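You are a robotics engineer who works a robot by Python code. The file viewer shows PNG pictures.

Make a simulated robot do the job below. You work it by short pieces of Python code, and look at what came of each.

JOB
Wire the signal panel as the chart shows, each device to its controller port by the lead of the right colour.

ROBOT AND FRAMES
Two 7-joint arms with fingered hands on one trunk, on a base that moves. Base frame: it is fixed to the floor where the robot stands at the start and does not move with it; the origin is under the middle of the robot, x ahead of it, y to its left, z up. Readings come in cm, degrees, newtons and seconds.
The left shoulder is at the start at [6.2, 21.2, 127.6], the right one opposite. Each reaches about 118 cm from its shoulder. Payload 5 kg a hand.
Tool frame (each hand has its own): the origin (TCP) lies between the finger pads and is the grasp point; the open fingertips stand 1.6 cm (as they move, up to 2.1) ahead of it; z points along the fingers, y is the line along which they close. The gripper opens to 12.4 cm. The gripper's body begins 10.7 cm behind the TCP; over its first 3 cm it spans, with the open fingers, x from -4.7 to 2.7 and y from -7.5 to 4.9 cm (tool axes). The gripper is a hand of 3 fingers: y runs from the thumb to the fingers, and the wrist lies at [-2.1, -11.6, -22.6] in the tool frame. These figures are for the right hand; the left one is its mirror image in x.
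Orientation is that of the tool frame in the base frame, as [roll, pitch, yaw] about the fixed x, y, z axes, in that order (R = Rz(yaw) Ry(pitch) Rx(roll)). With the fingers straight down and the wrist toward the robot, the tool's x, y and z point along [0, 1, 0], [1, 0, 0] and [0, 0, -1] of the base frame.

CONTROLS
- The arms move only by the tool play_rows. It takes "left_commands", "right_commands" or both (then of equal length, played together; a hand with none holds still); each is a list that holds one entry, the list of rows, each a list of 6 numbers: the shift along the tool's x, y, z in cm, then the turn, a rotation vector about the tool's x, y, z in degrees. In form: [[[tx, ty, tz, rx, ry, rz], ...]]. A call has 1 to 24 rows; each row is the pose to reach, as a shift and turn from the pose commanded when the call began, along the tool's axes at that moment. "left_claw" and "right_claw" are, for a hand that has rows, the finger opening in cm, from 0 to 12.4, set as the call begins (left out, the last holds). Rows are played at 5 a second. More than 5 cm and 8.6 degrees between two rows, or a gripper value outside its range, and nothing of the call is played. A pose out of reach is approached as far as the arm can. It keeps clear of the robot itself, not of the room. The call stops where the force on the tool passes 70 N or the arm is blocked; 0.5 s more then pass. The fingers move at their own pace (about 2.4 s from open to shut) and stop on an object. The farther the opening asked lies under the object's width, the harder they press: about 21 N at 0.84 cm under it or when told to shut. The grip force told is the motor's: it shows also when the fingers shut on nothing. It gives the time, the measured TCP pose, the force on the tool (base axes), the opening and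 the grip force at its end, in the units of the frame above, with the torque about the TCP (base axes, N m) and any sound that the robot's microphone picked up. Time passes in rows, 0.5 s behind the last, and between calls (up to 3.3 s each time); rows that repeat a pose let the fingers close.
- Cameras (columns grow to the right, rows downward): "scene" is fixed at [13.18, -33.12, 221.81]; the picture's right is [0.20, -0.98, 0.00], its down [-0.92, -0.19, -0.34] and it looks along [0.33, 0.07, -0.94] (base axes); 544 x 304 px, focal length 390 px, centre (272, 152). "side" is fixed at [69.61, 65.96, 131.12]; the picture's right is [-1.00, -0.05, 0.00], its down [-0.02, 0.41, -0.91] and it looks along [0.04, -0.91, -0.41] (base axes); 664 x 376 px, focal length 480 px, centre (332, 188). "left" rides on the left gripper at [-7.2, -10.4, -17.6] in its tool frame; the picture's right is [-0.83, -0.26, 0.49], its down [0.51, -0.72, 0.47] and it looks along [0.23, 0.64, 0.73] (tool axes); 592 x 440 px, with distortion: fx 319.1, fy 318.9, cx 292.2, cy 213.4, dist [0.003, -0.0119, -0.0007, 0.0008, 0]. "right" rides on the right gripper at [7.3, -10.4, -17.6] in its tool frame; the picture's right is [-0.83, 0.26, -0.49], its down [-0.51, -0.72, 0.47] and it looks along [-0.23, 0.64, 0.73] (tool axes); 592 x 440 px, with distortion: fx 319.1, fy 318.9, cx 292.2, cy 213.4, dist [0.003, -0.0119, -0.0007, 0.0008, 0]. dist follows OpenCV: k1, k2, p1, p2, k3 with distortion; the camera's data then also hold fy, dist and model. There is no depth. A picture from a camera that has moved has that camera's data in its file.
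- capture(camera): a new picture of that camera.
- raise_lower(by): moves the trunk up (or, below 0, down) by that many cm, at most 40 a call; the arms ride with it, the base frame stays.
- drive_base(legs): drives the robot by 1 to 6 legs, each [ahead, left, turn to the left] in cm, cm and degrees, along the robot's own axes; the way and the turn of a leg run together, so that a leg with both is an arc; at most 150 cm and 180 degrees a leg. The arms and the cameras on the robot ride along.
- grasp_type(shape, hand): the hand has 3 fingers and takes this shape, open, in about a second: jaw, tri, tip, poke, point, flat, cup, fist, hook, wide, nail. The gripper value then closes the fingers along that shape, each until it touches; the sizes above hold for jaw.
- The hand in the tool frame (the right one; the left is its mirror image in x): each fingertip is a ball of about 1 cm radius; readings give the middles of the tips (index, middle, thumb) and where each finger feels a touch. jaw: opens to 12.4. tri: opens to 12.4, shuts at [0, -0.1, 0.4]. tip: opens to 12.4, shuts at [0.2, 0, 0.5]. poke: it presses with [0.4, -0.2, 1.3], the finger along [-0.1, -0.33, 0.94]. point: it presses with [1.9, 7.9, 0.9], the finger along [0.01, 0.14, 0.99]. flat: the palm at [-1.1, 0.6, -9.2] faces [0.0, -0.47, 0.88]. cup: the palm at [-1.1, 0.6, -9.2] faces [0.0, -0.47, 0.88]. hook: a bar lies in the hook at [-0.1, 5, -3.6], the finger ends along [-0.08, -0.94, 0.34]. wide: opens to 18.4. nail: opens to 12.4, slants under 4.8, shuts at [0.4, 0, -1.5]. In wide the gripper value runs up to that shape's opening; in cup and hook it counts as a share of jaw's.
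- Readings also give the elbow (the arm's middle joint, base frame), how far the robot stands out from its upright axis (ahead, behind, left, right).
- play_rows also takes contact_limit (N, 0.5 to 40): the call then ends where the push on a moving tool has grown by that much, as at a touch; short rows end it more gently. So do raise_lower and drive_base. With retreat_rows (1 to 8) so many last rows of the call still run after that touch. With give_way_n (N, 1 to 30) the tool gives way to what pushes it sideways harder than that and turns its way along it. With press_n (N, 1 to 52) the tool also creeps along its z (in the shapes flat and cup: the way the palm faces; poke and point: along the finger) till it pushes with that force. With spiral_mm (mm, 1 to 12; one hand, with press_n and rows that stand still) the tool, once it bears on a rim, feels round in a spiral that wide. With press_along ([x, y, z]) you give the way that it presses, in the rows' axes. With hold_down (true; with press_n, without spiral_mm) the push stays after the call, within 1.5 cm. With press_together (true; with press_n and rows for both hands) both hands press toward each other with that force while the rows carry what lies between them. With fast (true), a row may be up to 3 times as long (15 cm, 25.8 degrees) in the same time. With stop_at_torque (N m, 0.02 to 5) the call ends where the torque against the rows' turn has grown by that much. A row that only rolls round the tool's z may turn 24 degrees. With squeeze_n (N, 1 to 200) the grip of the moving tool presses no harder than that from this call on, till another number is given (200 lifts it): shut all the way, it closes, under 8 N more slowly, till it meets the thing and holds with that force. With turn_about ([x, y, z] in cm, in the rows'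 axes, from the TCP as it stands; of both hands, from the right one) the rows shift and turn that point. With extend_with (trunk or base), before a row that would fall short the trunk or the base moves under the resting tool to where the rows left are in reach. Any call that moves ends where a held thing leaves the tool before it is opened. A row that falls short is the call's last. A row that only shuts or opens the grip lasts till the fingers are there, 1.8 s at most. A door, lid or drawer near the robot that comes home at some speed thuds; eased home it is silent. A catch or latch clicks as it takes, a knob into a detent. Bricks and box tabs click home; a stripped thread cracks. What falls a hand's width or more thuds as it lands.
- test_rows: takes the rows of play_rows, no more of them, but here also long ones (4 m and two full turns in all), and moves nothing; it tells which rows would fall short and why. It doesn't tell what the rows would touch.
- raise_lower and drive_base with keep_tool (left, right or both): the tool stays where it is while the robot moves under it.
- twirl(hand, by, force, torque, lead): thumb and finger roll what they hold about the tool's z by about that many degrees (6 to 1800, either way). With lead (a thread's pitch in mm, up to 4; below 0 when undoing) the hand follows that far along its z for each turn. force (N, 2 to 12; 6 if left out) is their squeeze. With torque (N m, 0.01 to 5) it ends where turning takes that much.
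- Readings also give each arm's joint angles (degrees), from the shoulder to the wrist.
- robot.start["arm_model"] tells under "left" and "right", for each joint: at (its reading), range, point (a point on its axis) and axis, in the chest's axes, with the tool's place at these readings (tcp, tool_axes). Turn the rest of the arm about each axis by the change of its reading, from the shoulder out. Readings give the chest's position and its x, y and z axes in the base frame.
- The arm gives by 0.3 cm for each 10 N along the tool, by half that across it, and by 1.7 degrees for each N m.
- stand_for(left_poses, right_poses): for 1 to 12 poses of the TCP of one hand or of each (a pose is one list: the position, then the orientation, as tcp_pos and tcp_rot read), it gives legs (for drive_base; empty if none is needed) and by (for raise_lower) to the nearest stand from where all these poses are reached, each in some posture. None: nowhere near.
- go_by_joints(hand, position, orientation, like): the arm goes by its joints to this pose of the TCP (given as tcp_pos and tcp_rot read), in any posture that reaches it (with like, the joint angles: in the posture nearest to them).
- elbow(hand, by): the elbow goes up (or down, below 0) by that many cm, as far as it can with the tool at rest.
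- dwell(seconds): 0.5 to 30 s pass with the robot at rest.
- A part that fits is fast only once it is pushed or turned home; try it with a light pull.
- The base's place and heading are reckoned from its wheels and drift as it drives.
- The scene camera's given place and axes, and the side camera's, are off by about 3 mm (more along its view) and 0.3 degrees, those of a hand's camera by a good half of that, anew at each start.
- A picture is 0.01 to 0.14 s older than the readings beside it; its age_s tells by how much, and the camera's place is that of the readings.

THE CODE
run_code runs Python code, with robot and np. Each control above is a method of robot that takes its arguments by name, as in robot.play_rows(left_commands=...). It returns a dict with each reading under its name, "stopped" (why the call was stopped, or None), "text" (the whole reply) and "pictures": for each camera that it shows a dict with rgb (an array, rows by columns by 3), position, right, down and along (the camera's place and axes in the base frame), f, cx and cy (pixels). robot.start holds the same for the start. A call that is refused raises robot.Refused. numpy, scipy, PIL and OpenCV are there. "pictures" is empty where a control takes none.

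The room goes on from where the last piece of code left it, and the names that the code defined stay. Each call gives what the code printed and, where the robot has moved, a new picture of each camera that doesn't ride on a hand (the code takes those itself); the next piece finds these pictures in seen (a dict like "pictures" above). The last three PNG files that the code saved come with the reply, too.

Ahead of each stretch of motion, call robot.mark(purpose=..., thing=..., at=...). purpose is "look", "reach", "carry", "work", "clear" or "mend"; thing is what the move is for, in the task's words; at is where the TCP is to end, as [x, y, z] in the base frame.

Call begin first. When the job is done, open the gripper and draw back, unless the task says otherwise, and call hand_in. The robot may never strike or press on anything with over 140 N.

Request:
begin()

```text
The code runs in /workdir/runs/start0.
time_s: 0.0
left_tcp_pos: [72.94, -2.03, 118.33]
left_tcp_rot: [180.0, 0.0, 90.0]
left_wrist_force: [-0.5, -0.4, -0.2]
left_torque: [0.0, 0.0, -0.03]
left_gripper_width: 12.34
left_finger_force: 0.0
left_shape: jaw
left_fingertips: [[-0.85, 7.05, 0.44], [1.59, 7.1, 0.53], [0.04, -7.13, 0.19]]
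left_joint angles: [105.2, 25.6, -62.8, 107.2, 51.7, -103.5, 66.9]
left_elbow: [50.45, 38.85, 122.43]
right_tcp_pos: [48.97, -60.62, 117.85]
right_tcp_rot: [179.9, 0.1, 90.1]
right_wrist_force: [-0.2, 1.0, -0.6]
right_torque: [0.03, 0.0, 0.02]
right_gripper_width: 12.34
right_finger_force: 0.1
right_shape: jaw
right_fingertips: [[0.86, 7.11, 0.37], [-1.61, 7.23, 0.44], [0.02, -7.18, 0.23]]
right_joint angles: [31.4, 146.7, -42.7, 118.2, -3.2, 18.5, 130.9]
right_elbow: [3.88, -49.36, 166.48]
trunk travel left (down, up): [-46.8, 9.6]
robot x, y, heading: [-0.41, 0.13, 0.0]
stands out: [82.5, 26.0, 47.6, 71.0]
chest position: [4.37, 0.01, 128.49]
chest axes: [[0.915, 0.0, -0.4035], [0.0, 1.0, 0.0], [0.4035, 0.0, 0.915]]
at 0 s; pictures: scene, side
```

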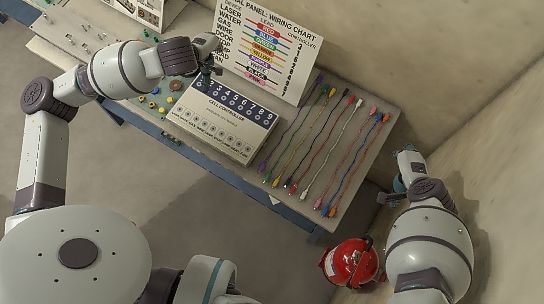

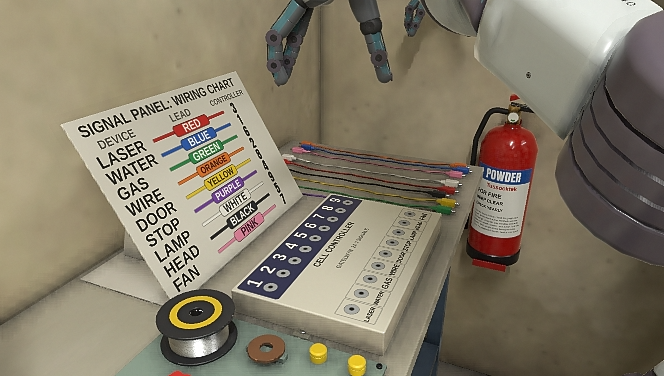

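```python
from PIL import Image
import cv2, json
print(robot.start.keys())
for k,v in robot.start['pictures'].items():
    print(k,{a:b for a,b in v.items() if a!='rgb'})
def save(img,name,scale=1,crop=None):
    im=Image.fromarray(np.asarray(img).astype(np.uint8))
    if crop: im=im.crop(crop)
    if scale!=1: im=im.resize((int(im.width*scale),int(im.height*scale)),Image.BICUBIC)
    im.save(name)
L=robot.capture(camera='left'); R=robot.capture(camera='right')
print(L.keys()); print(L['text'])
l0=L['pictures']['left']; r0=R['pictures']['right']
print({a:b for a,b in l0.items() if a!='rgb'})
save(l0['rgb'],'l0.png',2); save(r0['rgb'],'r0.png',2)
save(robot.start['pictures']['scene']['rgb'],'sc.png',5,(150,0,410,240))
print(robot.start['arm_model'])
```

```text
dict_keys(['stopped', 'text', 'time_s', 'left_tcp_pos', 'left_tcp_rot', 'left_wrist_force', 'left_torque', 'left_gripper_width', 'left_finger_force', 'left_shape', 'left_fingertips', 'left_joint angles', 'left_elbow', 'right_tcp_pos', 'right_tcp_rot', 'right_wrist_force', 'right_torque', 'right_gripper_width', 'right_finger_force', 'right_shape', 'right_fingertips', 'right_joint angles', 'right_elbow', 'trunk travel left (down, up)', 'robot x, y, heading', 'stands out', 'chest position', 'chest axes', 'pictures', 'arm_model'])
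scene {'position': array([ 13.18, -33.12, 221.81]), 'right': array([ 0.1992, -0.98  ,  0.    ]), 'down': array([-0.9223, -0.1875, -0.3378]), 'along': array([ 0.3311,  0.0673, -0.9412]), 'f': 390.4, 'cx': 272.0, 'cy': 152.0, 'age_s': 0.098}
right {'position': array([ 38.38, -53.44, 135.66]), 'right': array([ 0.2608, -0.83  ,  0.4931]), 'down': array([-0.7209, -0.5072, -0.4724]), 'along': array([ 0.6421, -0.2323, -0.7306]), 'f': 319.1, 'cx': 292.2, 'cy': 213.4, 'fy': 318.9, 'dist': array([ 0.003 , -0.0119, -0.0007,  0.0008,  0.    ]), 'model': 'radial', 'age_s': 0.022}
left {'position': array([ 62.65,  -9.27, 135.93]), 'right': array([-0.2619, -0.8297, -0.4929]), 'down': array([-0.7216,  0.5076, -0.4708]), 'along': array([ 0.6408,  0.2324, -0.7317]), 'f': 319.1, 'cx': 292.2, 'cy': 213.4, 'fy': 318.9, 'dist': array([ 0.003 , -0.0119, -0.0007,  0.0008,  0.    ]), 'model': 'radial', 'age_s': 0.012}
side {'position': array([ 69.61,  65.96, 131.12]), 'right': array([-0.9988, -0.0491,  0.    ]), 'down': array([-0.0201,  0.409 , -0.9123]), 'along': array([ 0.0448, -0.9112, -0.4095]), 'f': 479.6, 'cx': 332.0, 'cy': 188.0, 'age_s': 0.069}
dict_keys(['stopped', 'text', 'taken', 'pictures'])
taken
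{'position': array([ 62.65,  -9.27, 135.93]), 'right': array([-0.2619, -0.8297, -0.4929]), 'down': array([-0.7216,  0.5076, -0.4708]), 'along': array([ 0.6408,  0.2324, -0.7317]), 'f': 319.1, 'cx': 292.2, 'cy': 213.4, 'fy': 318.9, 'dist': array([ 0.003 , -0.0119, -0.0007,  0.0008,  0.    ]), 'model': 'radial', 'age_s': 0.012}
{'left': {'at': [105.19, 25.61, -62.84, 107.18, 51.73, -103.46, 66.86], 'range': [[-66.0, 170.0], [-23.0, 147.0], [-147.0, 147.0], [2.0, 144.0], [-164.0, 164.0], [-115.0, 115.0], [-172.0, 172.0]], 'point': [[2.0, 12.79, 0.0], [2.0, 21.17, 0.0], [14.49, 27.38, 3.39], [44.53, 38.97, 13.25], [47.55, 26.97, 20.96], [47.05, 0.11, 34.39], [51.85, 0.11, 31.7]], 'axis': [[0.0, -1.0, 0.0], [-0.2621, 0.0, 0.965], [-0.8702, -0.4323, -0.2363], [0.4236, -0.4116, -0.8069], [0.0167, 0.8942, -0.4473], [-0.4487, -0.3931, -0.8026], [-0.8729, 0.0, 0.488]], 'slides': [False, False, False, False, False, False, False], 'tcp': [66.74, -2.02, 18.43], 'tool_axes': [[0.0, 1.0, -0.0001], [0.915, 0.0001, 0.4034], [0.4034, -0.0001, -0.915]]}, 'right': {'at': [31.45, 146.68, -42.74, 118.24, -3.18, 18.46, 130.88], 'range': [[-66.0, 170.0], [-23.0, 147.0], [-147.0, 147.0], [2.0, 144.0], [-164.0, 164.0], [-115.0, 115.0], [-172.0, 172.0]], 'point': [[2.0, -12.8, 0.0], [2.0, -21.17, 0.0], [-4.26, -29.06, 10.23], [-15.91, -49.49, 34.34], [-2.76, -55.58, 32.75], [25.16, -62.78, 24.34], [29.97, -62.78, 21.67]], 'axis': [[0.0, -1.0, 0.0], [-0.8531, 0.0, -0.5217], [-0.4359, -0.5494, 0.7129], [0.3685, 0.6137, 0.6983], [0.9296, -0.2397, -0.28], [0.3677, 0.6544, 0.6607], [0.8739, -0.0002, -0.4861]], 'slides': [False, False, False, False, False, False, False], 'tcp': [44.89, -60.65, 8.42], 'tool_axes': [[0.0002, 1.0, -0.0001], [0.9142, -0.0002, 0.4054], [0.4054, -0.0002, -0.9142]]}}
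at 0 s; pictures: l0.png, r0.png, sc.png
```

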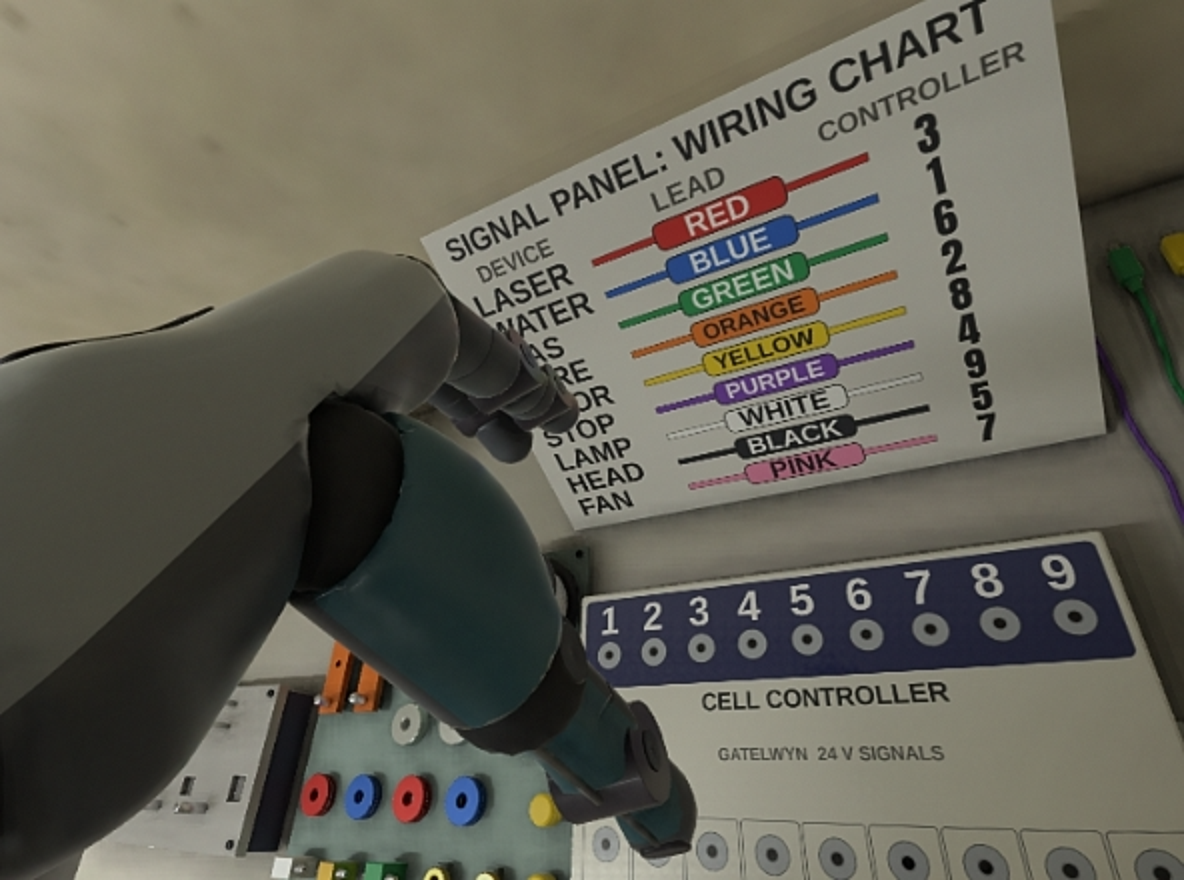

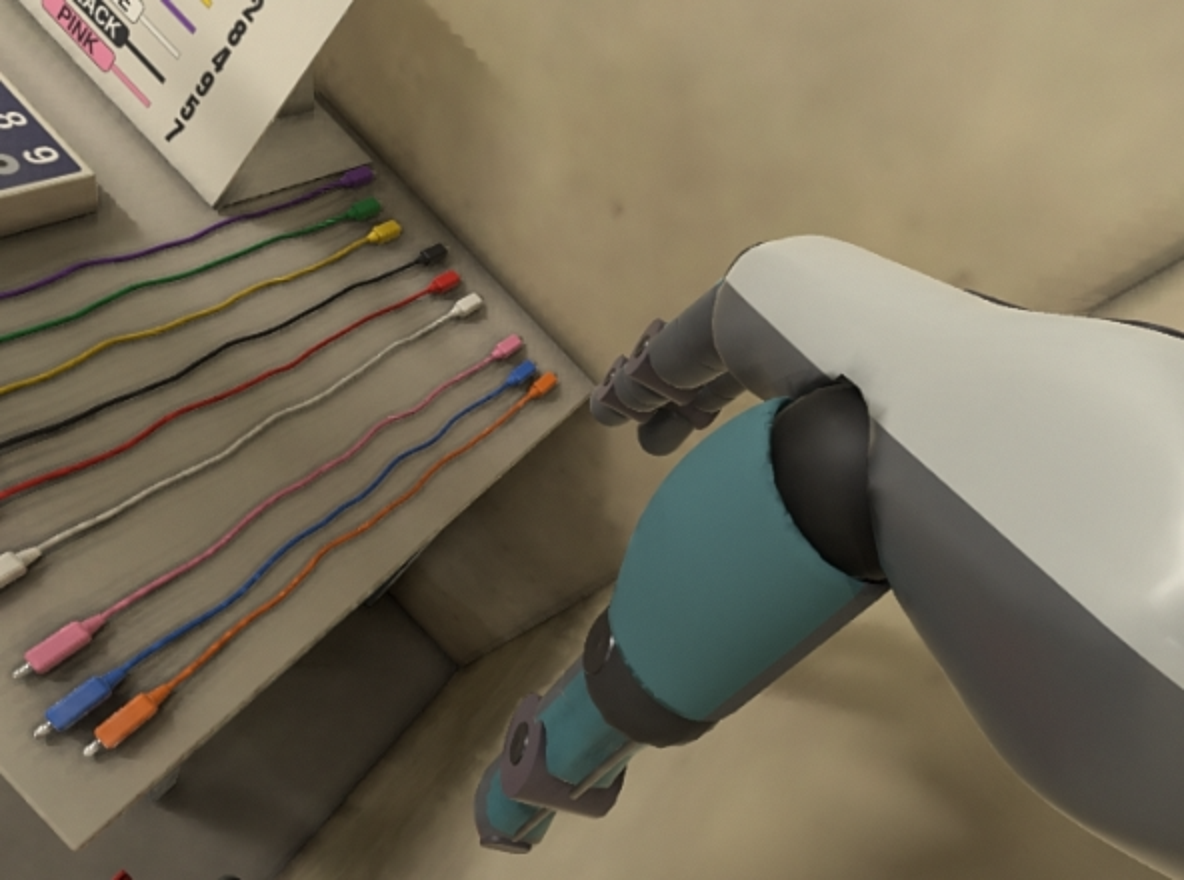

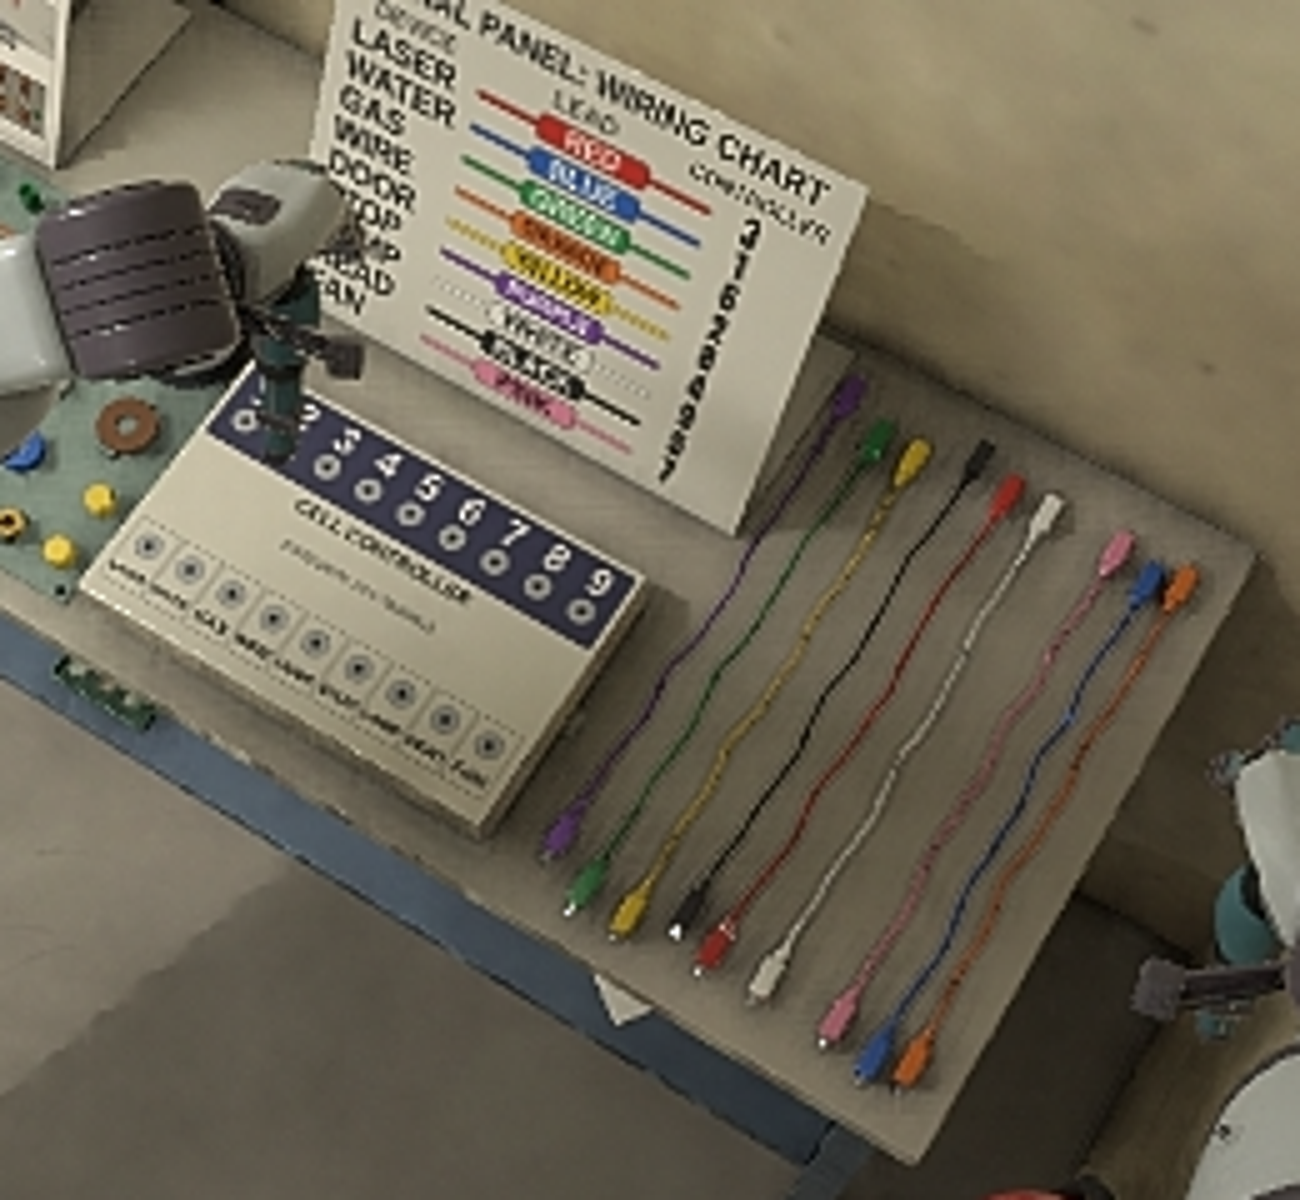

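```python
P0=robot.start['pictures']
save(P0['side']['rgb'],'a.png',5,(220,130,480,370))
save(P0['right']['rgb'],'b.png',8,(0,260,130,400))
save(P0['right']['rgb'],'c.png',8,(150,70,310,220))
```

```text
at 0 s; pictures: a.png, b.png, c.png
```

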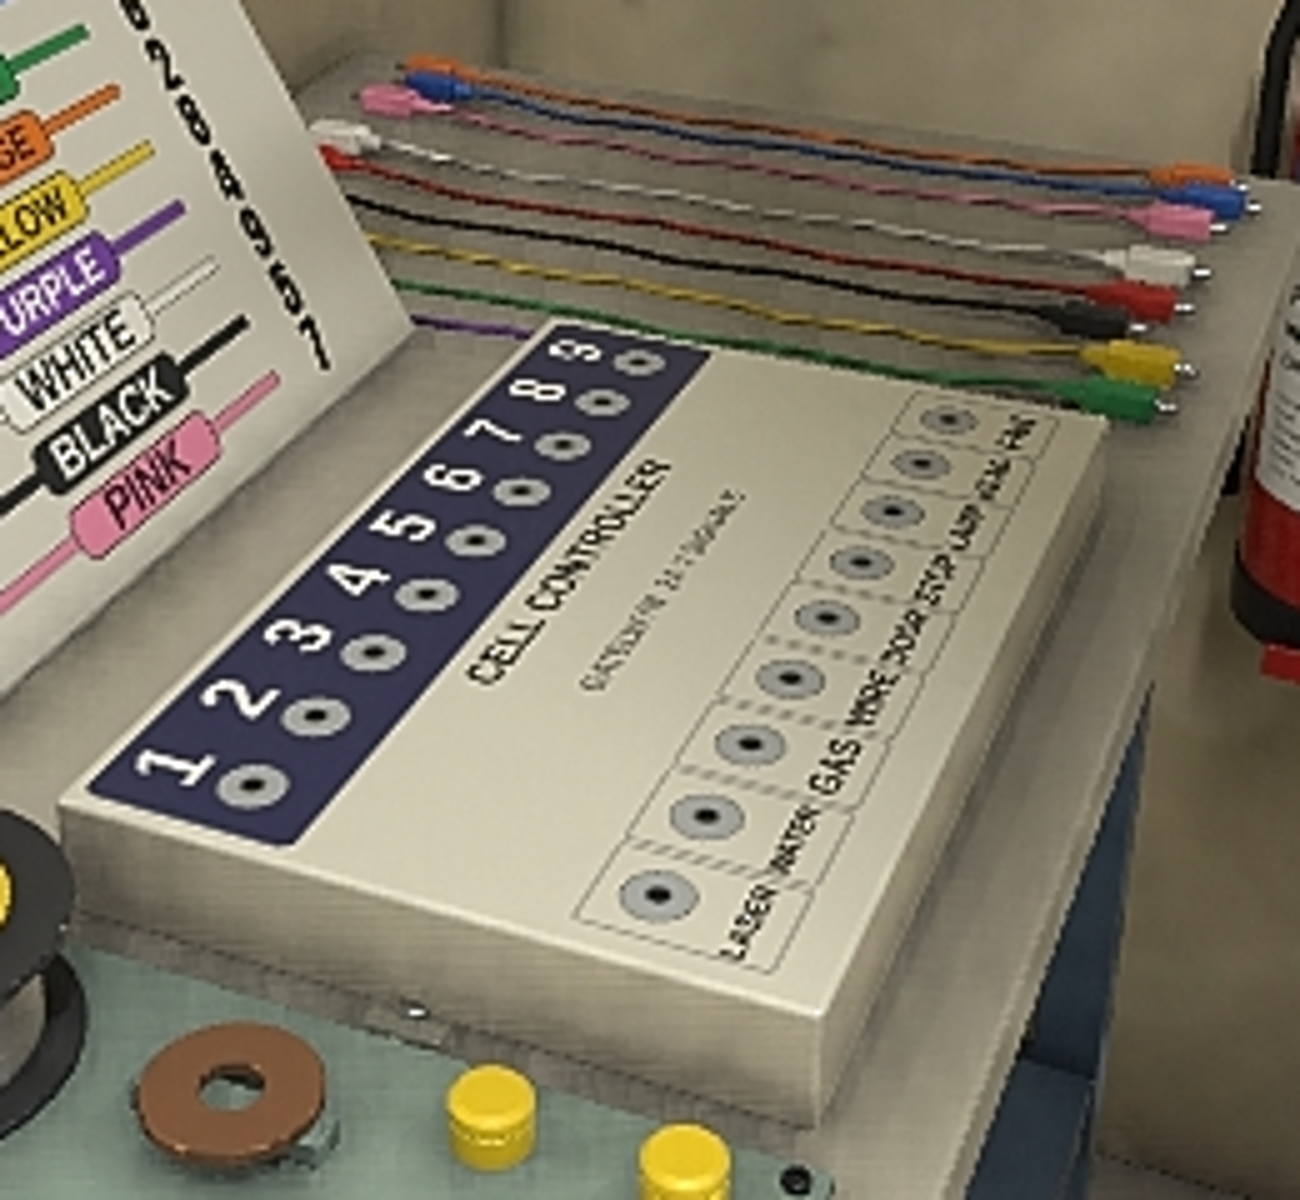

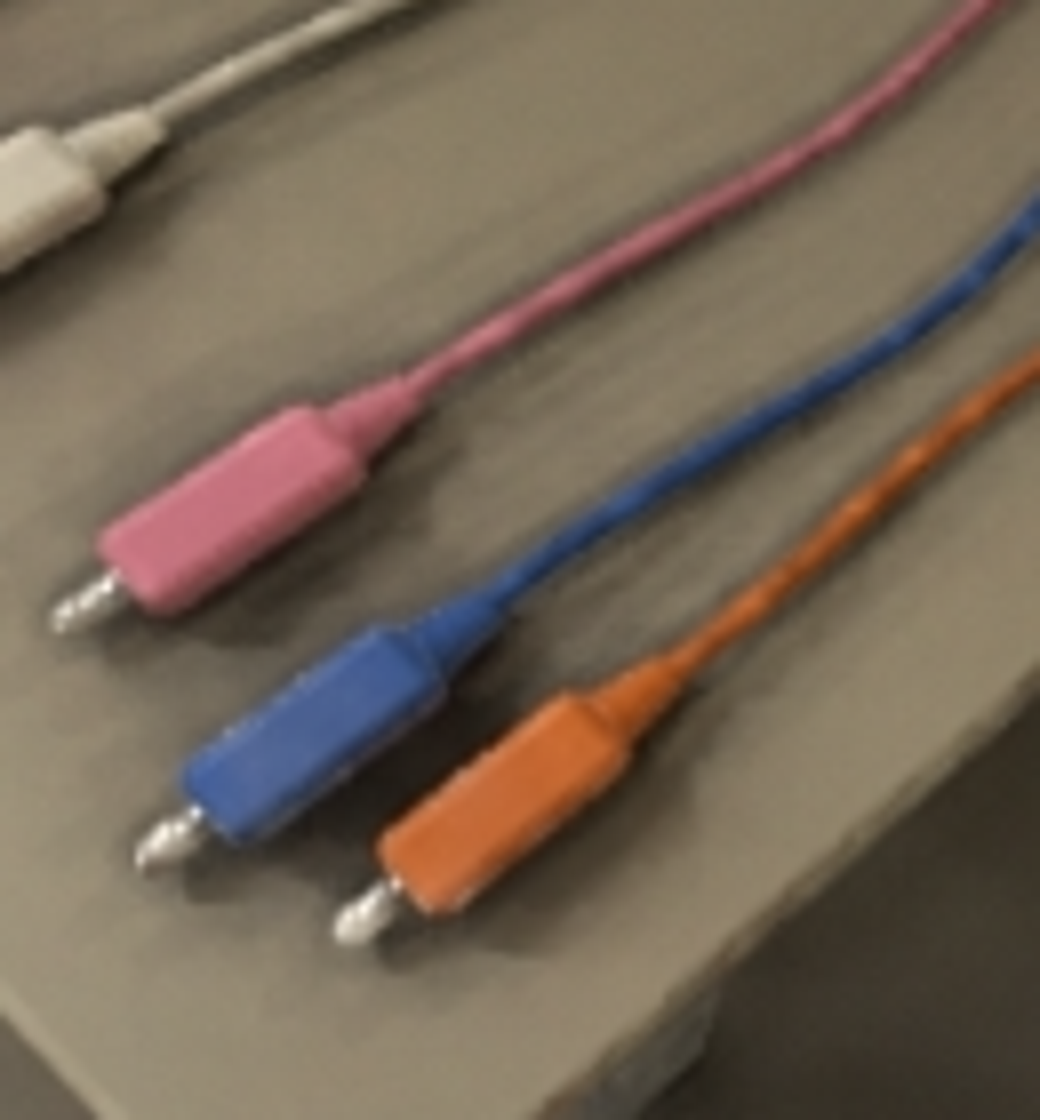

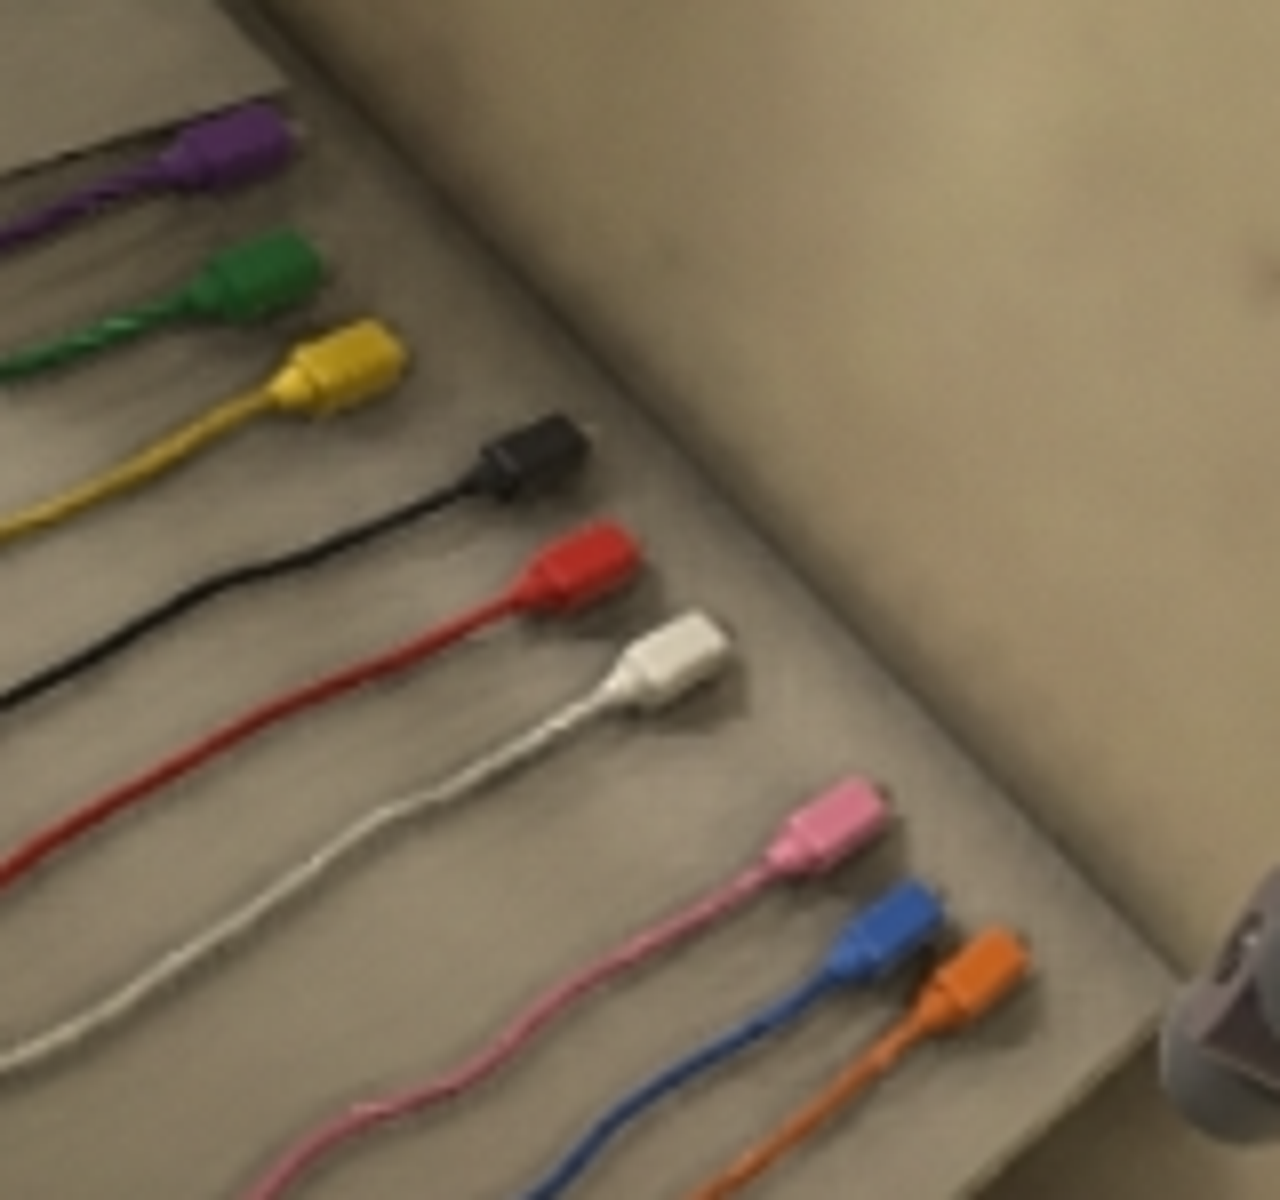

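```python
from scipy.spatial.transform import Rotation as Rot
from scipy.optimize import least_squares
np.set_printoptions(precision=2,suppress=True,linewidth=150)
def camR(c):
    M=np.array([c['right'],c['down'],c['along']],float)
    U,S,Vt=np.linalg.svd(M); return U@Vt
def proj(c,P):
    P=np.atleast_2d(np.asarray(P,float))
    q=(P-np.asarray(c['position']))@camR(c).T
    x=q[:,0]/q[:,2]; y=q[:,1]/q[:,2]
    if 'dist' in c:
        k1,k2,p1,p2,k3=c['dist']; r2=x*x+y*y; f=1+k1*r2+k2*r2**2+k3*r2**3
        x,y=x*f+2*p1*x*y+p2*(r2+2*x*x), y*f+p1*(r2+2*y*y)+2*p2*x*y
    return np.stack([c['f']*x+c['cx'],c.get('fy',c['f'])*y+c['cy']],1)
def ray(c,uv):
    u,v=uv
    if 'dist' in c:
        K=np.array([[c['f'],0,c['cx']],[0,c['fy'],c['cy']],[0,0,1]])
        x,y=cv2.undistortPoints(np.array([[[u,v]]],float),K,np.array(c['dist'],float))[0,0]
    else: x,y=(u-c['cx'])/c['f'],(v-c['cy'])/c['f']
    d=camR(c).T@np.array([x,y,1.]); return np.asarray(c['position'],float),d/np.linalg.norm(d)
def onz(c,uv,z):
    o,d=ray(c,uv); return o+d*(z-o[2])/d[2]
def tri(obs):
    A=np.zeros((3,3));b=np.zeros(3)
    for c,uv in obs:
        o,d=ray(c,uv); M=np.eye(3)-np.outer(d,d); A+=M;b+=M@o
    p=np.linalg.solve(A,b)
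    r=least_squares(lambda p:np.concatenate([proj(c,p)[0]-uv for c,uv in obs]),p)
    return r.x,r.fun
def darkc(img,uv,rad=3):
    g=img.astype(float).mean(2); u,v=uv
    for it in range(4):
        x0,y0=int(round(u-.5)),int(round(v-.5))
        ys,xs=np.mgrid[y0-rad-1:y0+rad+2,x0-rad-1:x0+rad+2]
        ys=np.clip(ys,0,g.shape[0]-1); xs=np.clip(xs,0,g.shape[1]-1)
        p=g[ys,xs]; m=((xs+.5-u)**2+(ys+.5-v)**2)<=rad*rad
        hi=np.percentile(p[m],85); lo=p[m].min()
        w=np.clip(lo+0.7*(hi-lo)-p,0,None)*m
        u,v=(w*(xs+.5)).sum()/w.sum(),(w*(ys+.5)).sum()/w.sum()
    return np.array([u,v])
sd=lambda x,y:np.array([220+x/5,130+y/5]); sc=lambda x,y:np.array([150+x/5,y/5]); h2=lambda x,y:np.array([x/2,y/2])
side_c=[sd(*p) for p in [(254,786),(316,716),(373,652),(427,594),(476,541),(521,491),(563,445),(603,401),(639,361)]]
side_d=[sd(*p) for p in [(658,895),(706,816),(750,744),(791,678),(828,618),(861,563),(892,511),(921,464),(948,420)]]
sc_c=[sc(*p) for p in [(245,420),(286,443),(327,467),(368,490),(410,514),(452,538),(494,562),(537,586),(581,611)]]
sc_d=[sc(*p) for p in [(148,545),(189,569),(231,593),(273,618),(315,642),(357,667),(401,693),(444,719),(488,745)]]
l_c=[h2(*p) for p in [(609,655),(653,651),(701,647),(752,643),(807,639),(866,634),(931,629),(1000,623),(1075,617)]]
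l_d=[h2(*p) for p in [(605,844),None or (656,848),(712,851),(772,855),(837,859),(907,863),(985,868),(1069,873),(1160,879)]]
for name,S,C,Lc in (('c',side_c,sc_c,l_c),('d',side_d,sc_d,l_d)):
    for i in range(9):
        obs=[(P0['side'],darkc(P0['side']['rgb'],S[i],2)),(P0['scene'],C[i]),(P0['left'],Lc[i] if name=='d' and i in(1,7,8) else darkc(P0['left']['rgb'],Lc[i],3))]
        p,r=tri(obs); print(name,i+1,p,r)
# plugs
rb=lambda x,y:np.array([x/8,260+y/8]); rc=lambda x,y:np.array([150+x/8,70+y/8])
for n,obs in dict(pinkN=[(P0['right'],rb(232,510)),(P0['scene'],sc(840,1019)),(P0['side'],sd(1180,222))],
   blueN=[(P0['right'],rb(312,735)),(P0['scene'],sc(876,1056)),(P0['side'],sd(1215,201))],
   orN=[(P0['right'],rb(502,803)),(P0['scene'],sc(913,1062))],
   pinkF=[(P0['right'],rc(838,820)),(P0['scene'],sc(1118,551)),(P0['side'],sd(388,99))],
   ).items(): print(n,*tri(obs))
print('corner far right',*tri([(P0['right'],h2(595,393)),(P0['scene'],sc(1257,548))]))
print('corner near right',*tri([(P0['right'],h2(75,848)),(P0['scene'],sc(916,1165))]))
print('chart BR',*tri([(P0['right'],h2(215,208)),(P0['scene'],sc(734,535)),(P0['side'],sd(414,326)),(P0['left'],h2(1107,432))]))
print('chart TR',*tri([(P0['scene'],sc(868,187)),(P0['side'],np.array([236,71]))]))
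print('chart TL',*tri([(P0['left'],h2(420,238)),(P0['side'],np.array([61,124]))]))
print('chart BL',*tri([(P0['left'],h2(575,530)),(P0['side'],np.array([170,298]))]))
print('box FR',*tri([(P0['left'],h2(1100,532)),(P0['side'],sd(557,318)),(P0['scene'],sc(646,574))]))
print('box NR',*tri([(P0['side'],sd(1105,420)),(P0['scene'],sc(478,825))]))
print('box NL',*tri([(P0['side'],sd(820,1015)),(P0['scene'],sc(79,585))]))
```

```text
c 1 [81.16  9.67 90.12] [-0.01 -0.04 -1.21 -0.57  0.55 -0.08]
c 2 [79.86  6.12 90.11] [ 0.07  0.01 -1.31 -0.59  0.54 -0.19]
c 3 [78.55  2.59 90.11] [-0.09 -0.01 -1.37 -0.73  0.63 -0.04]
c 4 [77.27 -0.95 90.09] [-0.17  0.01 -1.29 -0.7   0.59  0.  ]
c 5 [75.96 -4.49 90.08] [-0.21  0.05 -1.37 -0.75  0.61 -0.01]
c 6 [74.68 -8.03 90.07] [-0.35  0.07 -1.38 -0.84  0.64  0.07]
c 7 [ 73.38 -11.56  90.06] [-0.46  0.11 -1.33 -0.82  0.61  0.1 ]
c 8 [ 72.08 -15.11  90.02] [-0.5   0.17 -1.37 -0.74  0.57  0.06]
c 9 [ 70.82 -18.68  89.98] [-0.67  0.25 -1.43 -0.88  0.61  0.1 ]
d 1 [69.51 13.97 90.07] [-0.08 -0.05 -1.11 -0.59  0.48  0.02]
d 2 [68.22 10.48 90.12] [ 0.08 -0.01 -1.26 -0.68  0.49 -0.13]
d 3 [66.92  6.91 90.06] [-0.12 -0.02 -1.25 -0.53  0.48 -0.03]
d 4 [65.63  3.35 90.04] [-0.26  0.01 -1.24 -0.63  0.5   0.06]
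d 5 [64.33 -0.18 90.05] [-0.43  0.02 -1.23 -0.51  0.47  0.11]
d 6 [63.01 -3.73 90.04] [-0.36  0.07 -1.12 -0.46  0.4   0.05]
d 7 [61.66 -7.29 90.01] [ 0.01  0.13 -1.28 -0.44  0.37 -0.19]
d 8 [ 60.39 -10.72  90.05] [-0.28  0.25 -1.49 -0.73  0.47 -0.08]
d 9 [ 59.02 -14.19  90.06] [ 0.1   0.35 -1.79 -0.67  0.47 -0.32]
pinkN [ 44.91 -42.89  86.54] [ 0.12  0.12 -0.75  0.21 -0.25 -0.21]
blueN [ 42.71 -45.73  86.55] [ 0.15  0.11 -0.94  0.48 -0.41 -0.28]
orN [ 42.75 -48.53  87.57] [-0.01 -0.06  0.07  0.19]
pinkF [ 85.29 -58.09  86.87] [-0.55  0.76  0.02 -0.7  -0.42 -0.65]
corner far right [ 88.72 -69.45  84.37] [-0.42 -0.23  0.75  0.17]
corner near right [ 36.52 -49.93  84.65] [ 0.1   0.21 -0.42 -0.56]
chart BR [ 80.95 -28.8   86.3 ] [-1.29 -0.41 -0.74 -0.57 -1.24  1.49  1.41 -0.93]
chart TR [ 94.59 -34.07 112.47] [-0.03  0.39 -0.21 -0.13]
chart TL [108.97   5.6  112.58] [-0.14 -0.18  0.09  0.17]
chart BL [95.36 10.49 87.93] [-2.17 -4.21  3.01  1.95]
box FR [ 74.36 -22.8   89.97] [ 0.63  0.19 -1.27 -0.02 -1.61  0.  ]
box NR [ 53.03 -15.45  89.61] [ 0.03  0.01  0.04 -0.06]
box NL [65.39 17.82 89.51] [-0.01 -0.01 -0.02  0.04]
at 0 s; pictures: none, as the robot has not moved
```

```python
th=np.radians(-20.1); E1=np.array([np.cos(th),np.sin(th),0]); E2=np.array([-np.sin(th),np.cos(th),0]); EZ=np.array([0,0,1.])
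B=np.stack([E1,E2,EZ],1)
tob=lambda p:np.asarray(p)@B
frb=lambda p:np.asarray(p)@B.T
# box height
top=onz(P0['side'],sd(820,1015),90.05); print(tob(top))
for z in (86.5,86,85.5): print(z,proj(P0['side'],[top[0],top[1],z]),sd(818,1125))
for n,p in dict(a=(100,545),b=(160,612),c=(300,405),d=(362,470),tip=(55,625),sr=(415,385)).items():
    print(n,[tob(onz(P0['right'],rb(*p),z)) for z in (87.3,86.6,85.9)])
print('wall corner floor',tob(onz(P0['right'],h2(460,663),0)), tob(onz(P0['right'],h2(290,862),0)),tob(onz(P0['right'],h2(610,578),0)))
print('wall/bench',tob(onz(P0['right'],h2(320,92),85.9)),tob(onz(P0['right'],h2(595,393),85.9)),tob(onz(P0['right'],h2(75,848),85.9)))
print('ext',tob(tri([(P0['scene'],np.array([367,241])),(P0['side'],np.array([514,100]))])[0]),tri([(P0['scene'],np.array([367,241])),(P0['side'],np.array([514,100]))]))
print('chart stand',tob(onz(P0['right'],h2(215,208),85.9)),tob(onz(P0['right'],h2(372,164),85.9)),tob(onz(P0['right'],h2(313,110),85.9)),tob([94.59,-34.07,112.47]))
names=['purple','green','yellow','black','red','white','pink','blue','orange']
farR=[(238,147),(266,272),(348,366),(536,456),(584,566),(678,660),(838,820),(892,927),(980,973)]
farS=[(848,396),(877,440),(913,460),(980,460),(1008,496),(1046,514),(1118,551),(1148,582),(1180,587)]
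nearS=[(562,832),(588,884),(629,913),(688,909),(715,948),(769,976),(840,1019),(876,1056),(913,1062)]
for n,a,b,c in zip(names,farR,farS,nearS):
    print(n,tob(onz(P0['right'],rc(*a),86.6)),tob(onz(P0['scene'],sc(*b),86.6)),tob(onz(P0['scene'],sc(*c),86.6)))
print('tcps',tob(robot.start['left_tcp_pos']),tob(robot.start['right_tcp_pos']),tob(robot.start['right_elbow']),tob(robot.start['chest position']))
save(P0['scene']['rgb'],'a.png',2.5)
save(P0['side']['rgb'],'b.png',2)
save(P0['side']['rgb'],'c.png',6,(240,0,440,100))
```

```text
[55.12 39.81 90.05]
86.5 [[382.77 354.87]] [383.6 355. ]
86 [[382.6  357.87]] [383.6 355. ]
85.5 [[382.43 360.85]] [383.6 355. ]
a [array([ 55.51, -24.36,  87.3 ]), array([ 55.53, -24.17,  86.6 ]), array([ 55.55, -23.99,  85.9 ])]
b [array([ 55.5 , -25.65,  87.3 ]), array([ 55.51, -25.49,  86.6 ]), array([ 55.53, -25.32,  85.9 ])]
c [array([ 58.3 , -24.28,  87.3 ]), array([ 58.36, -24.1 ,  86.6 ]), array([ 58.41, -23.91,  85.9 ])]
d [array([ 58.31, -25.63,  87.3 ]), array([ 58.37, -25.47,  86.6 ]), array([ 58.42, -25.3 ,  85.9 ])]
tip [array([ 54.56, -24.95,  87.3 ]), array([ 54.57, -24.77,  86.6 ]), array([ 54.57, -24.6 ,  85.9 ])]
sr [array([ 59.5 , -25.01,  87.3 ]), array([ 59.57, -24.84,  86.6 ]), array([ 59.64, -24.67,  85.9 ])]
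wall corner floor [107.62 -54.76   0.  ] [ 64.09 -55.4    0.  ] [150.83 -69.44   0.  ]
wall/bench [107.03  11.45  85.9 ] [105.66 -34.89  85.9 ] [ 51.54 -34.38  85.9 ]
ext [ 48.58 -43.22 102.03] (array([ 30.77, -57.28, 102.03]), array([-4.26,  7.07, -6.37, -2.42]))
chart stand [86.31  0.93 85.9 ] [105.1   0.7  85.9] [104.23   9.25  85.9 ] [100.54   0.51 112.47]
purple [101.66  -0.88  86.6 ] [100.92  -1.16  86.6 ] [58.54 -1.09 86.6 ]
green [99.28 -4.62 86.6 ] [98.68 -5.01 86.6 ] [56.2  -4.77 86.6 ]
yellow [99.09 -7.93 86.6 ] [98.61 -8.25 86.6 ] [55.9 -8.4 86.6]
black [101.77 -12.35  86.6 ] [101.35 -12.69  86.6 ] [ 58.37 -11.85  86.6 ]
red [100.26 -15.69  86.6 ] [ 99.71 -16.01  86.6 ] [ 56.91 -14.96  86.6 ]
white [100.38 -19.17  86.6 ] [ 99.87 -19.22  86.6 ] [ 57.16 -19.25  86.6 ]
pink [100.58 -25.11  86.6 ] [ 99.95 -25.37  86.6 ] [ 57.1  -25.04  86.6 ]
blue [ 99.34 -28.25  86.6 ] [ 98.8  -28.48  86.6 ] [ 56.13 -28.46  86.6 ]
orange [100.48 -30.63  86.6 ] [ 99.7  -30.74  86.6 ] [ 57.11 -30.86  86.6 ]
tcps [ 69.2   23.16 118.33] [ 66.82 -40.1  117.85] [ 20.61 -45.02 166.48] [  4.1    1.51 128.49]
at 0 s; pictures: a.png, b.png, c.png
```

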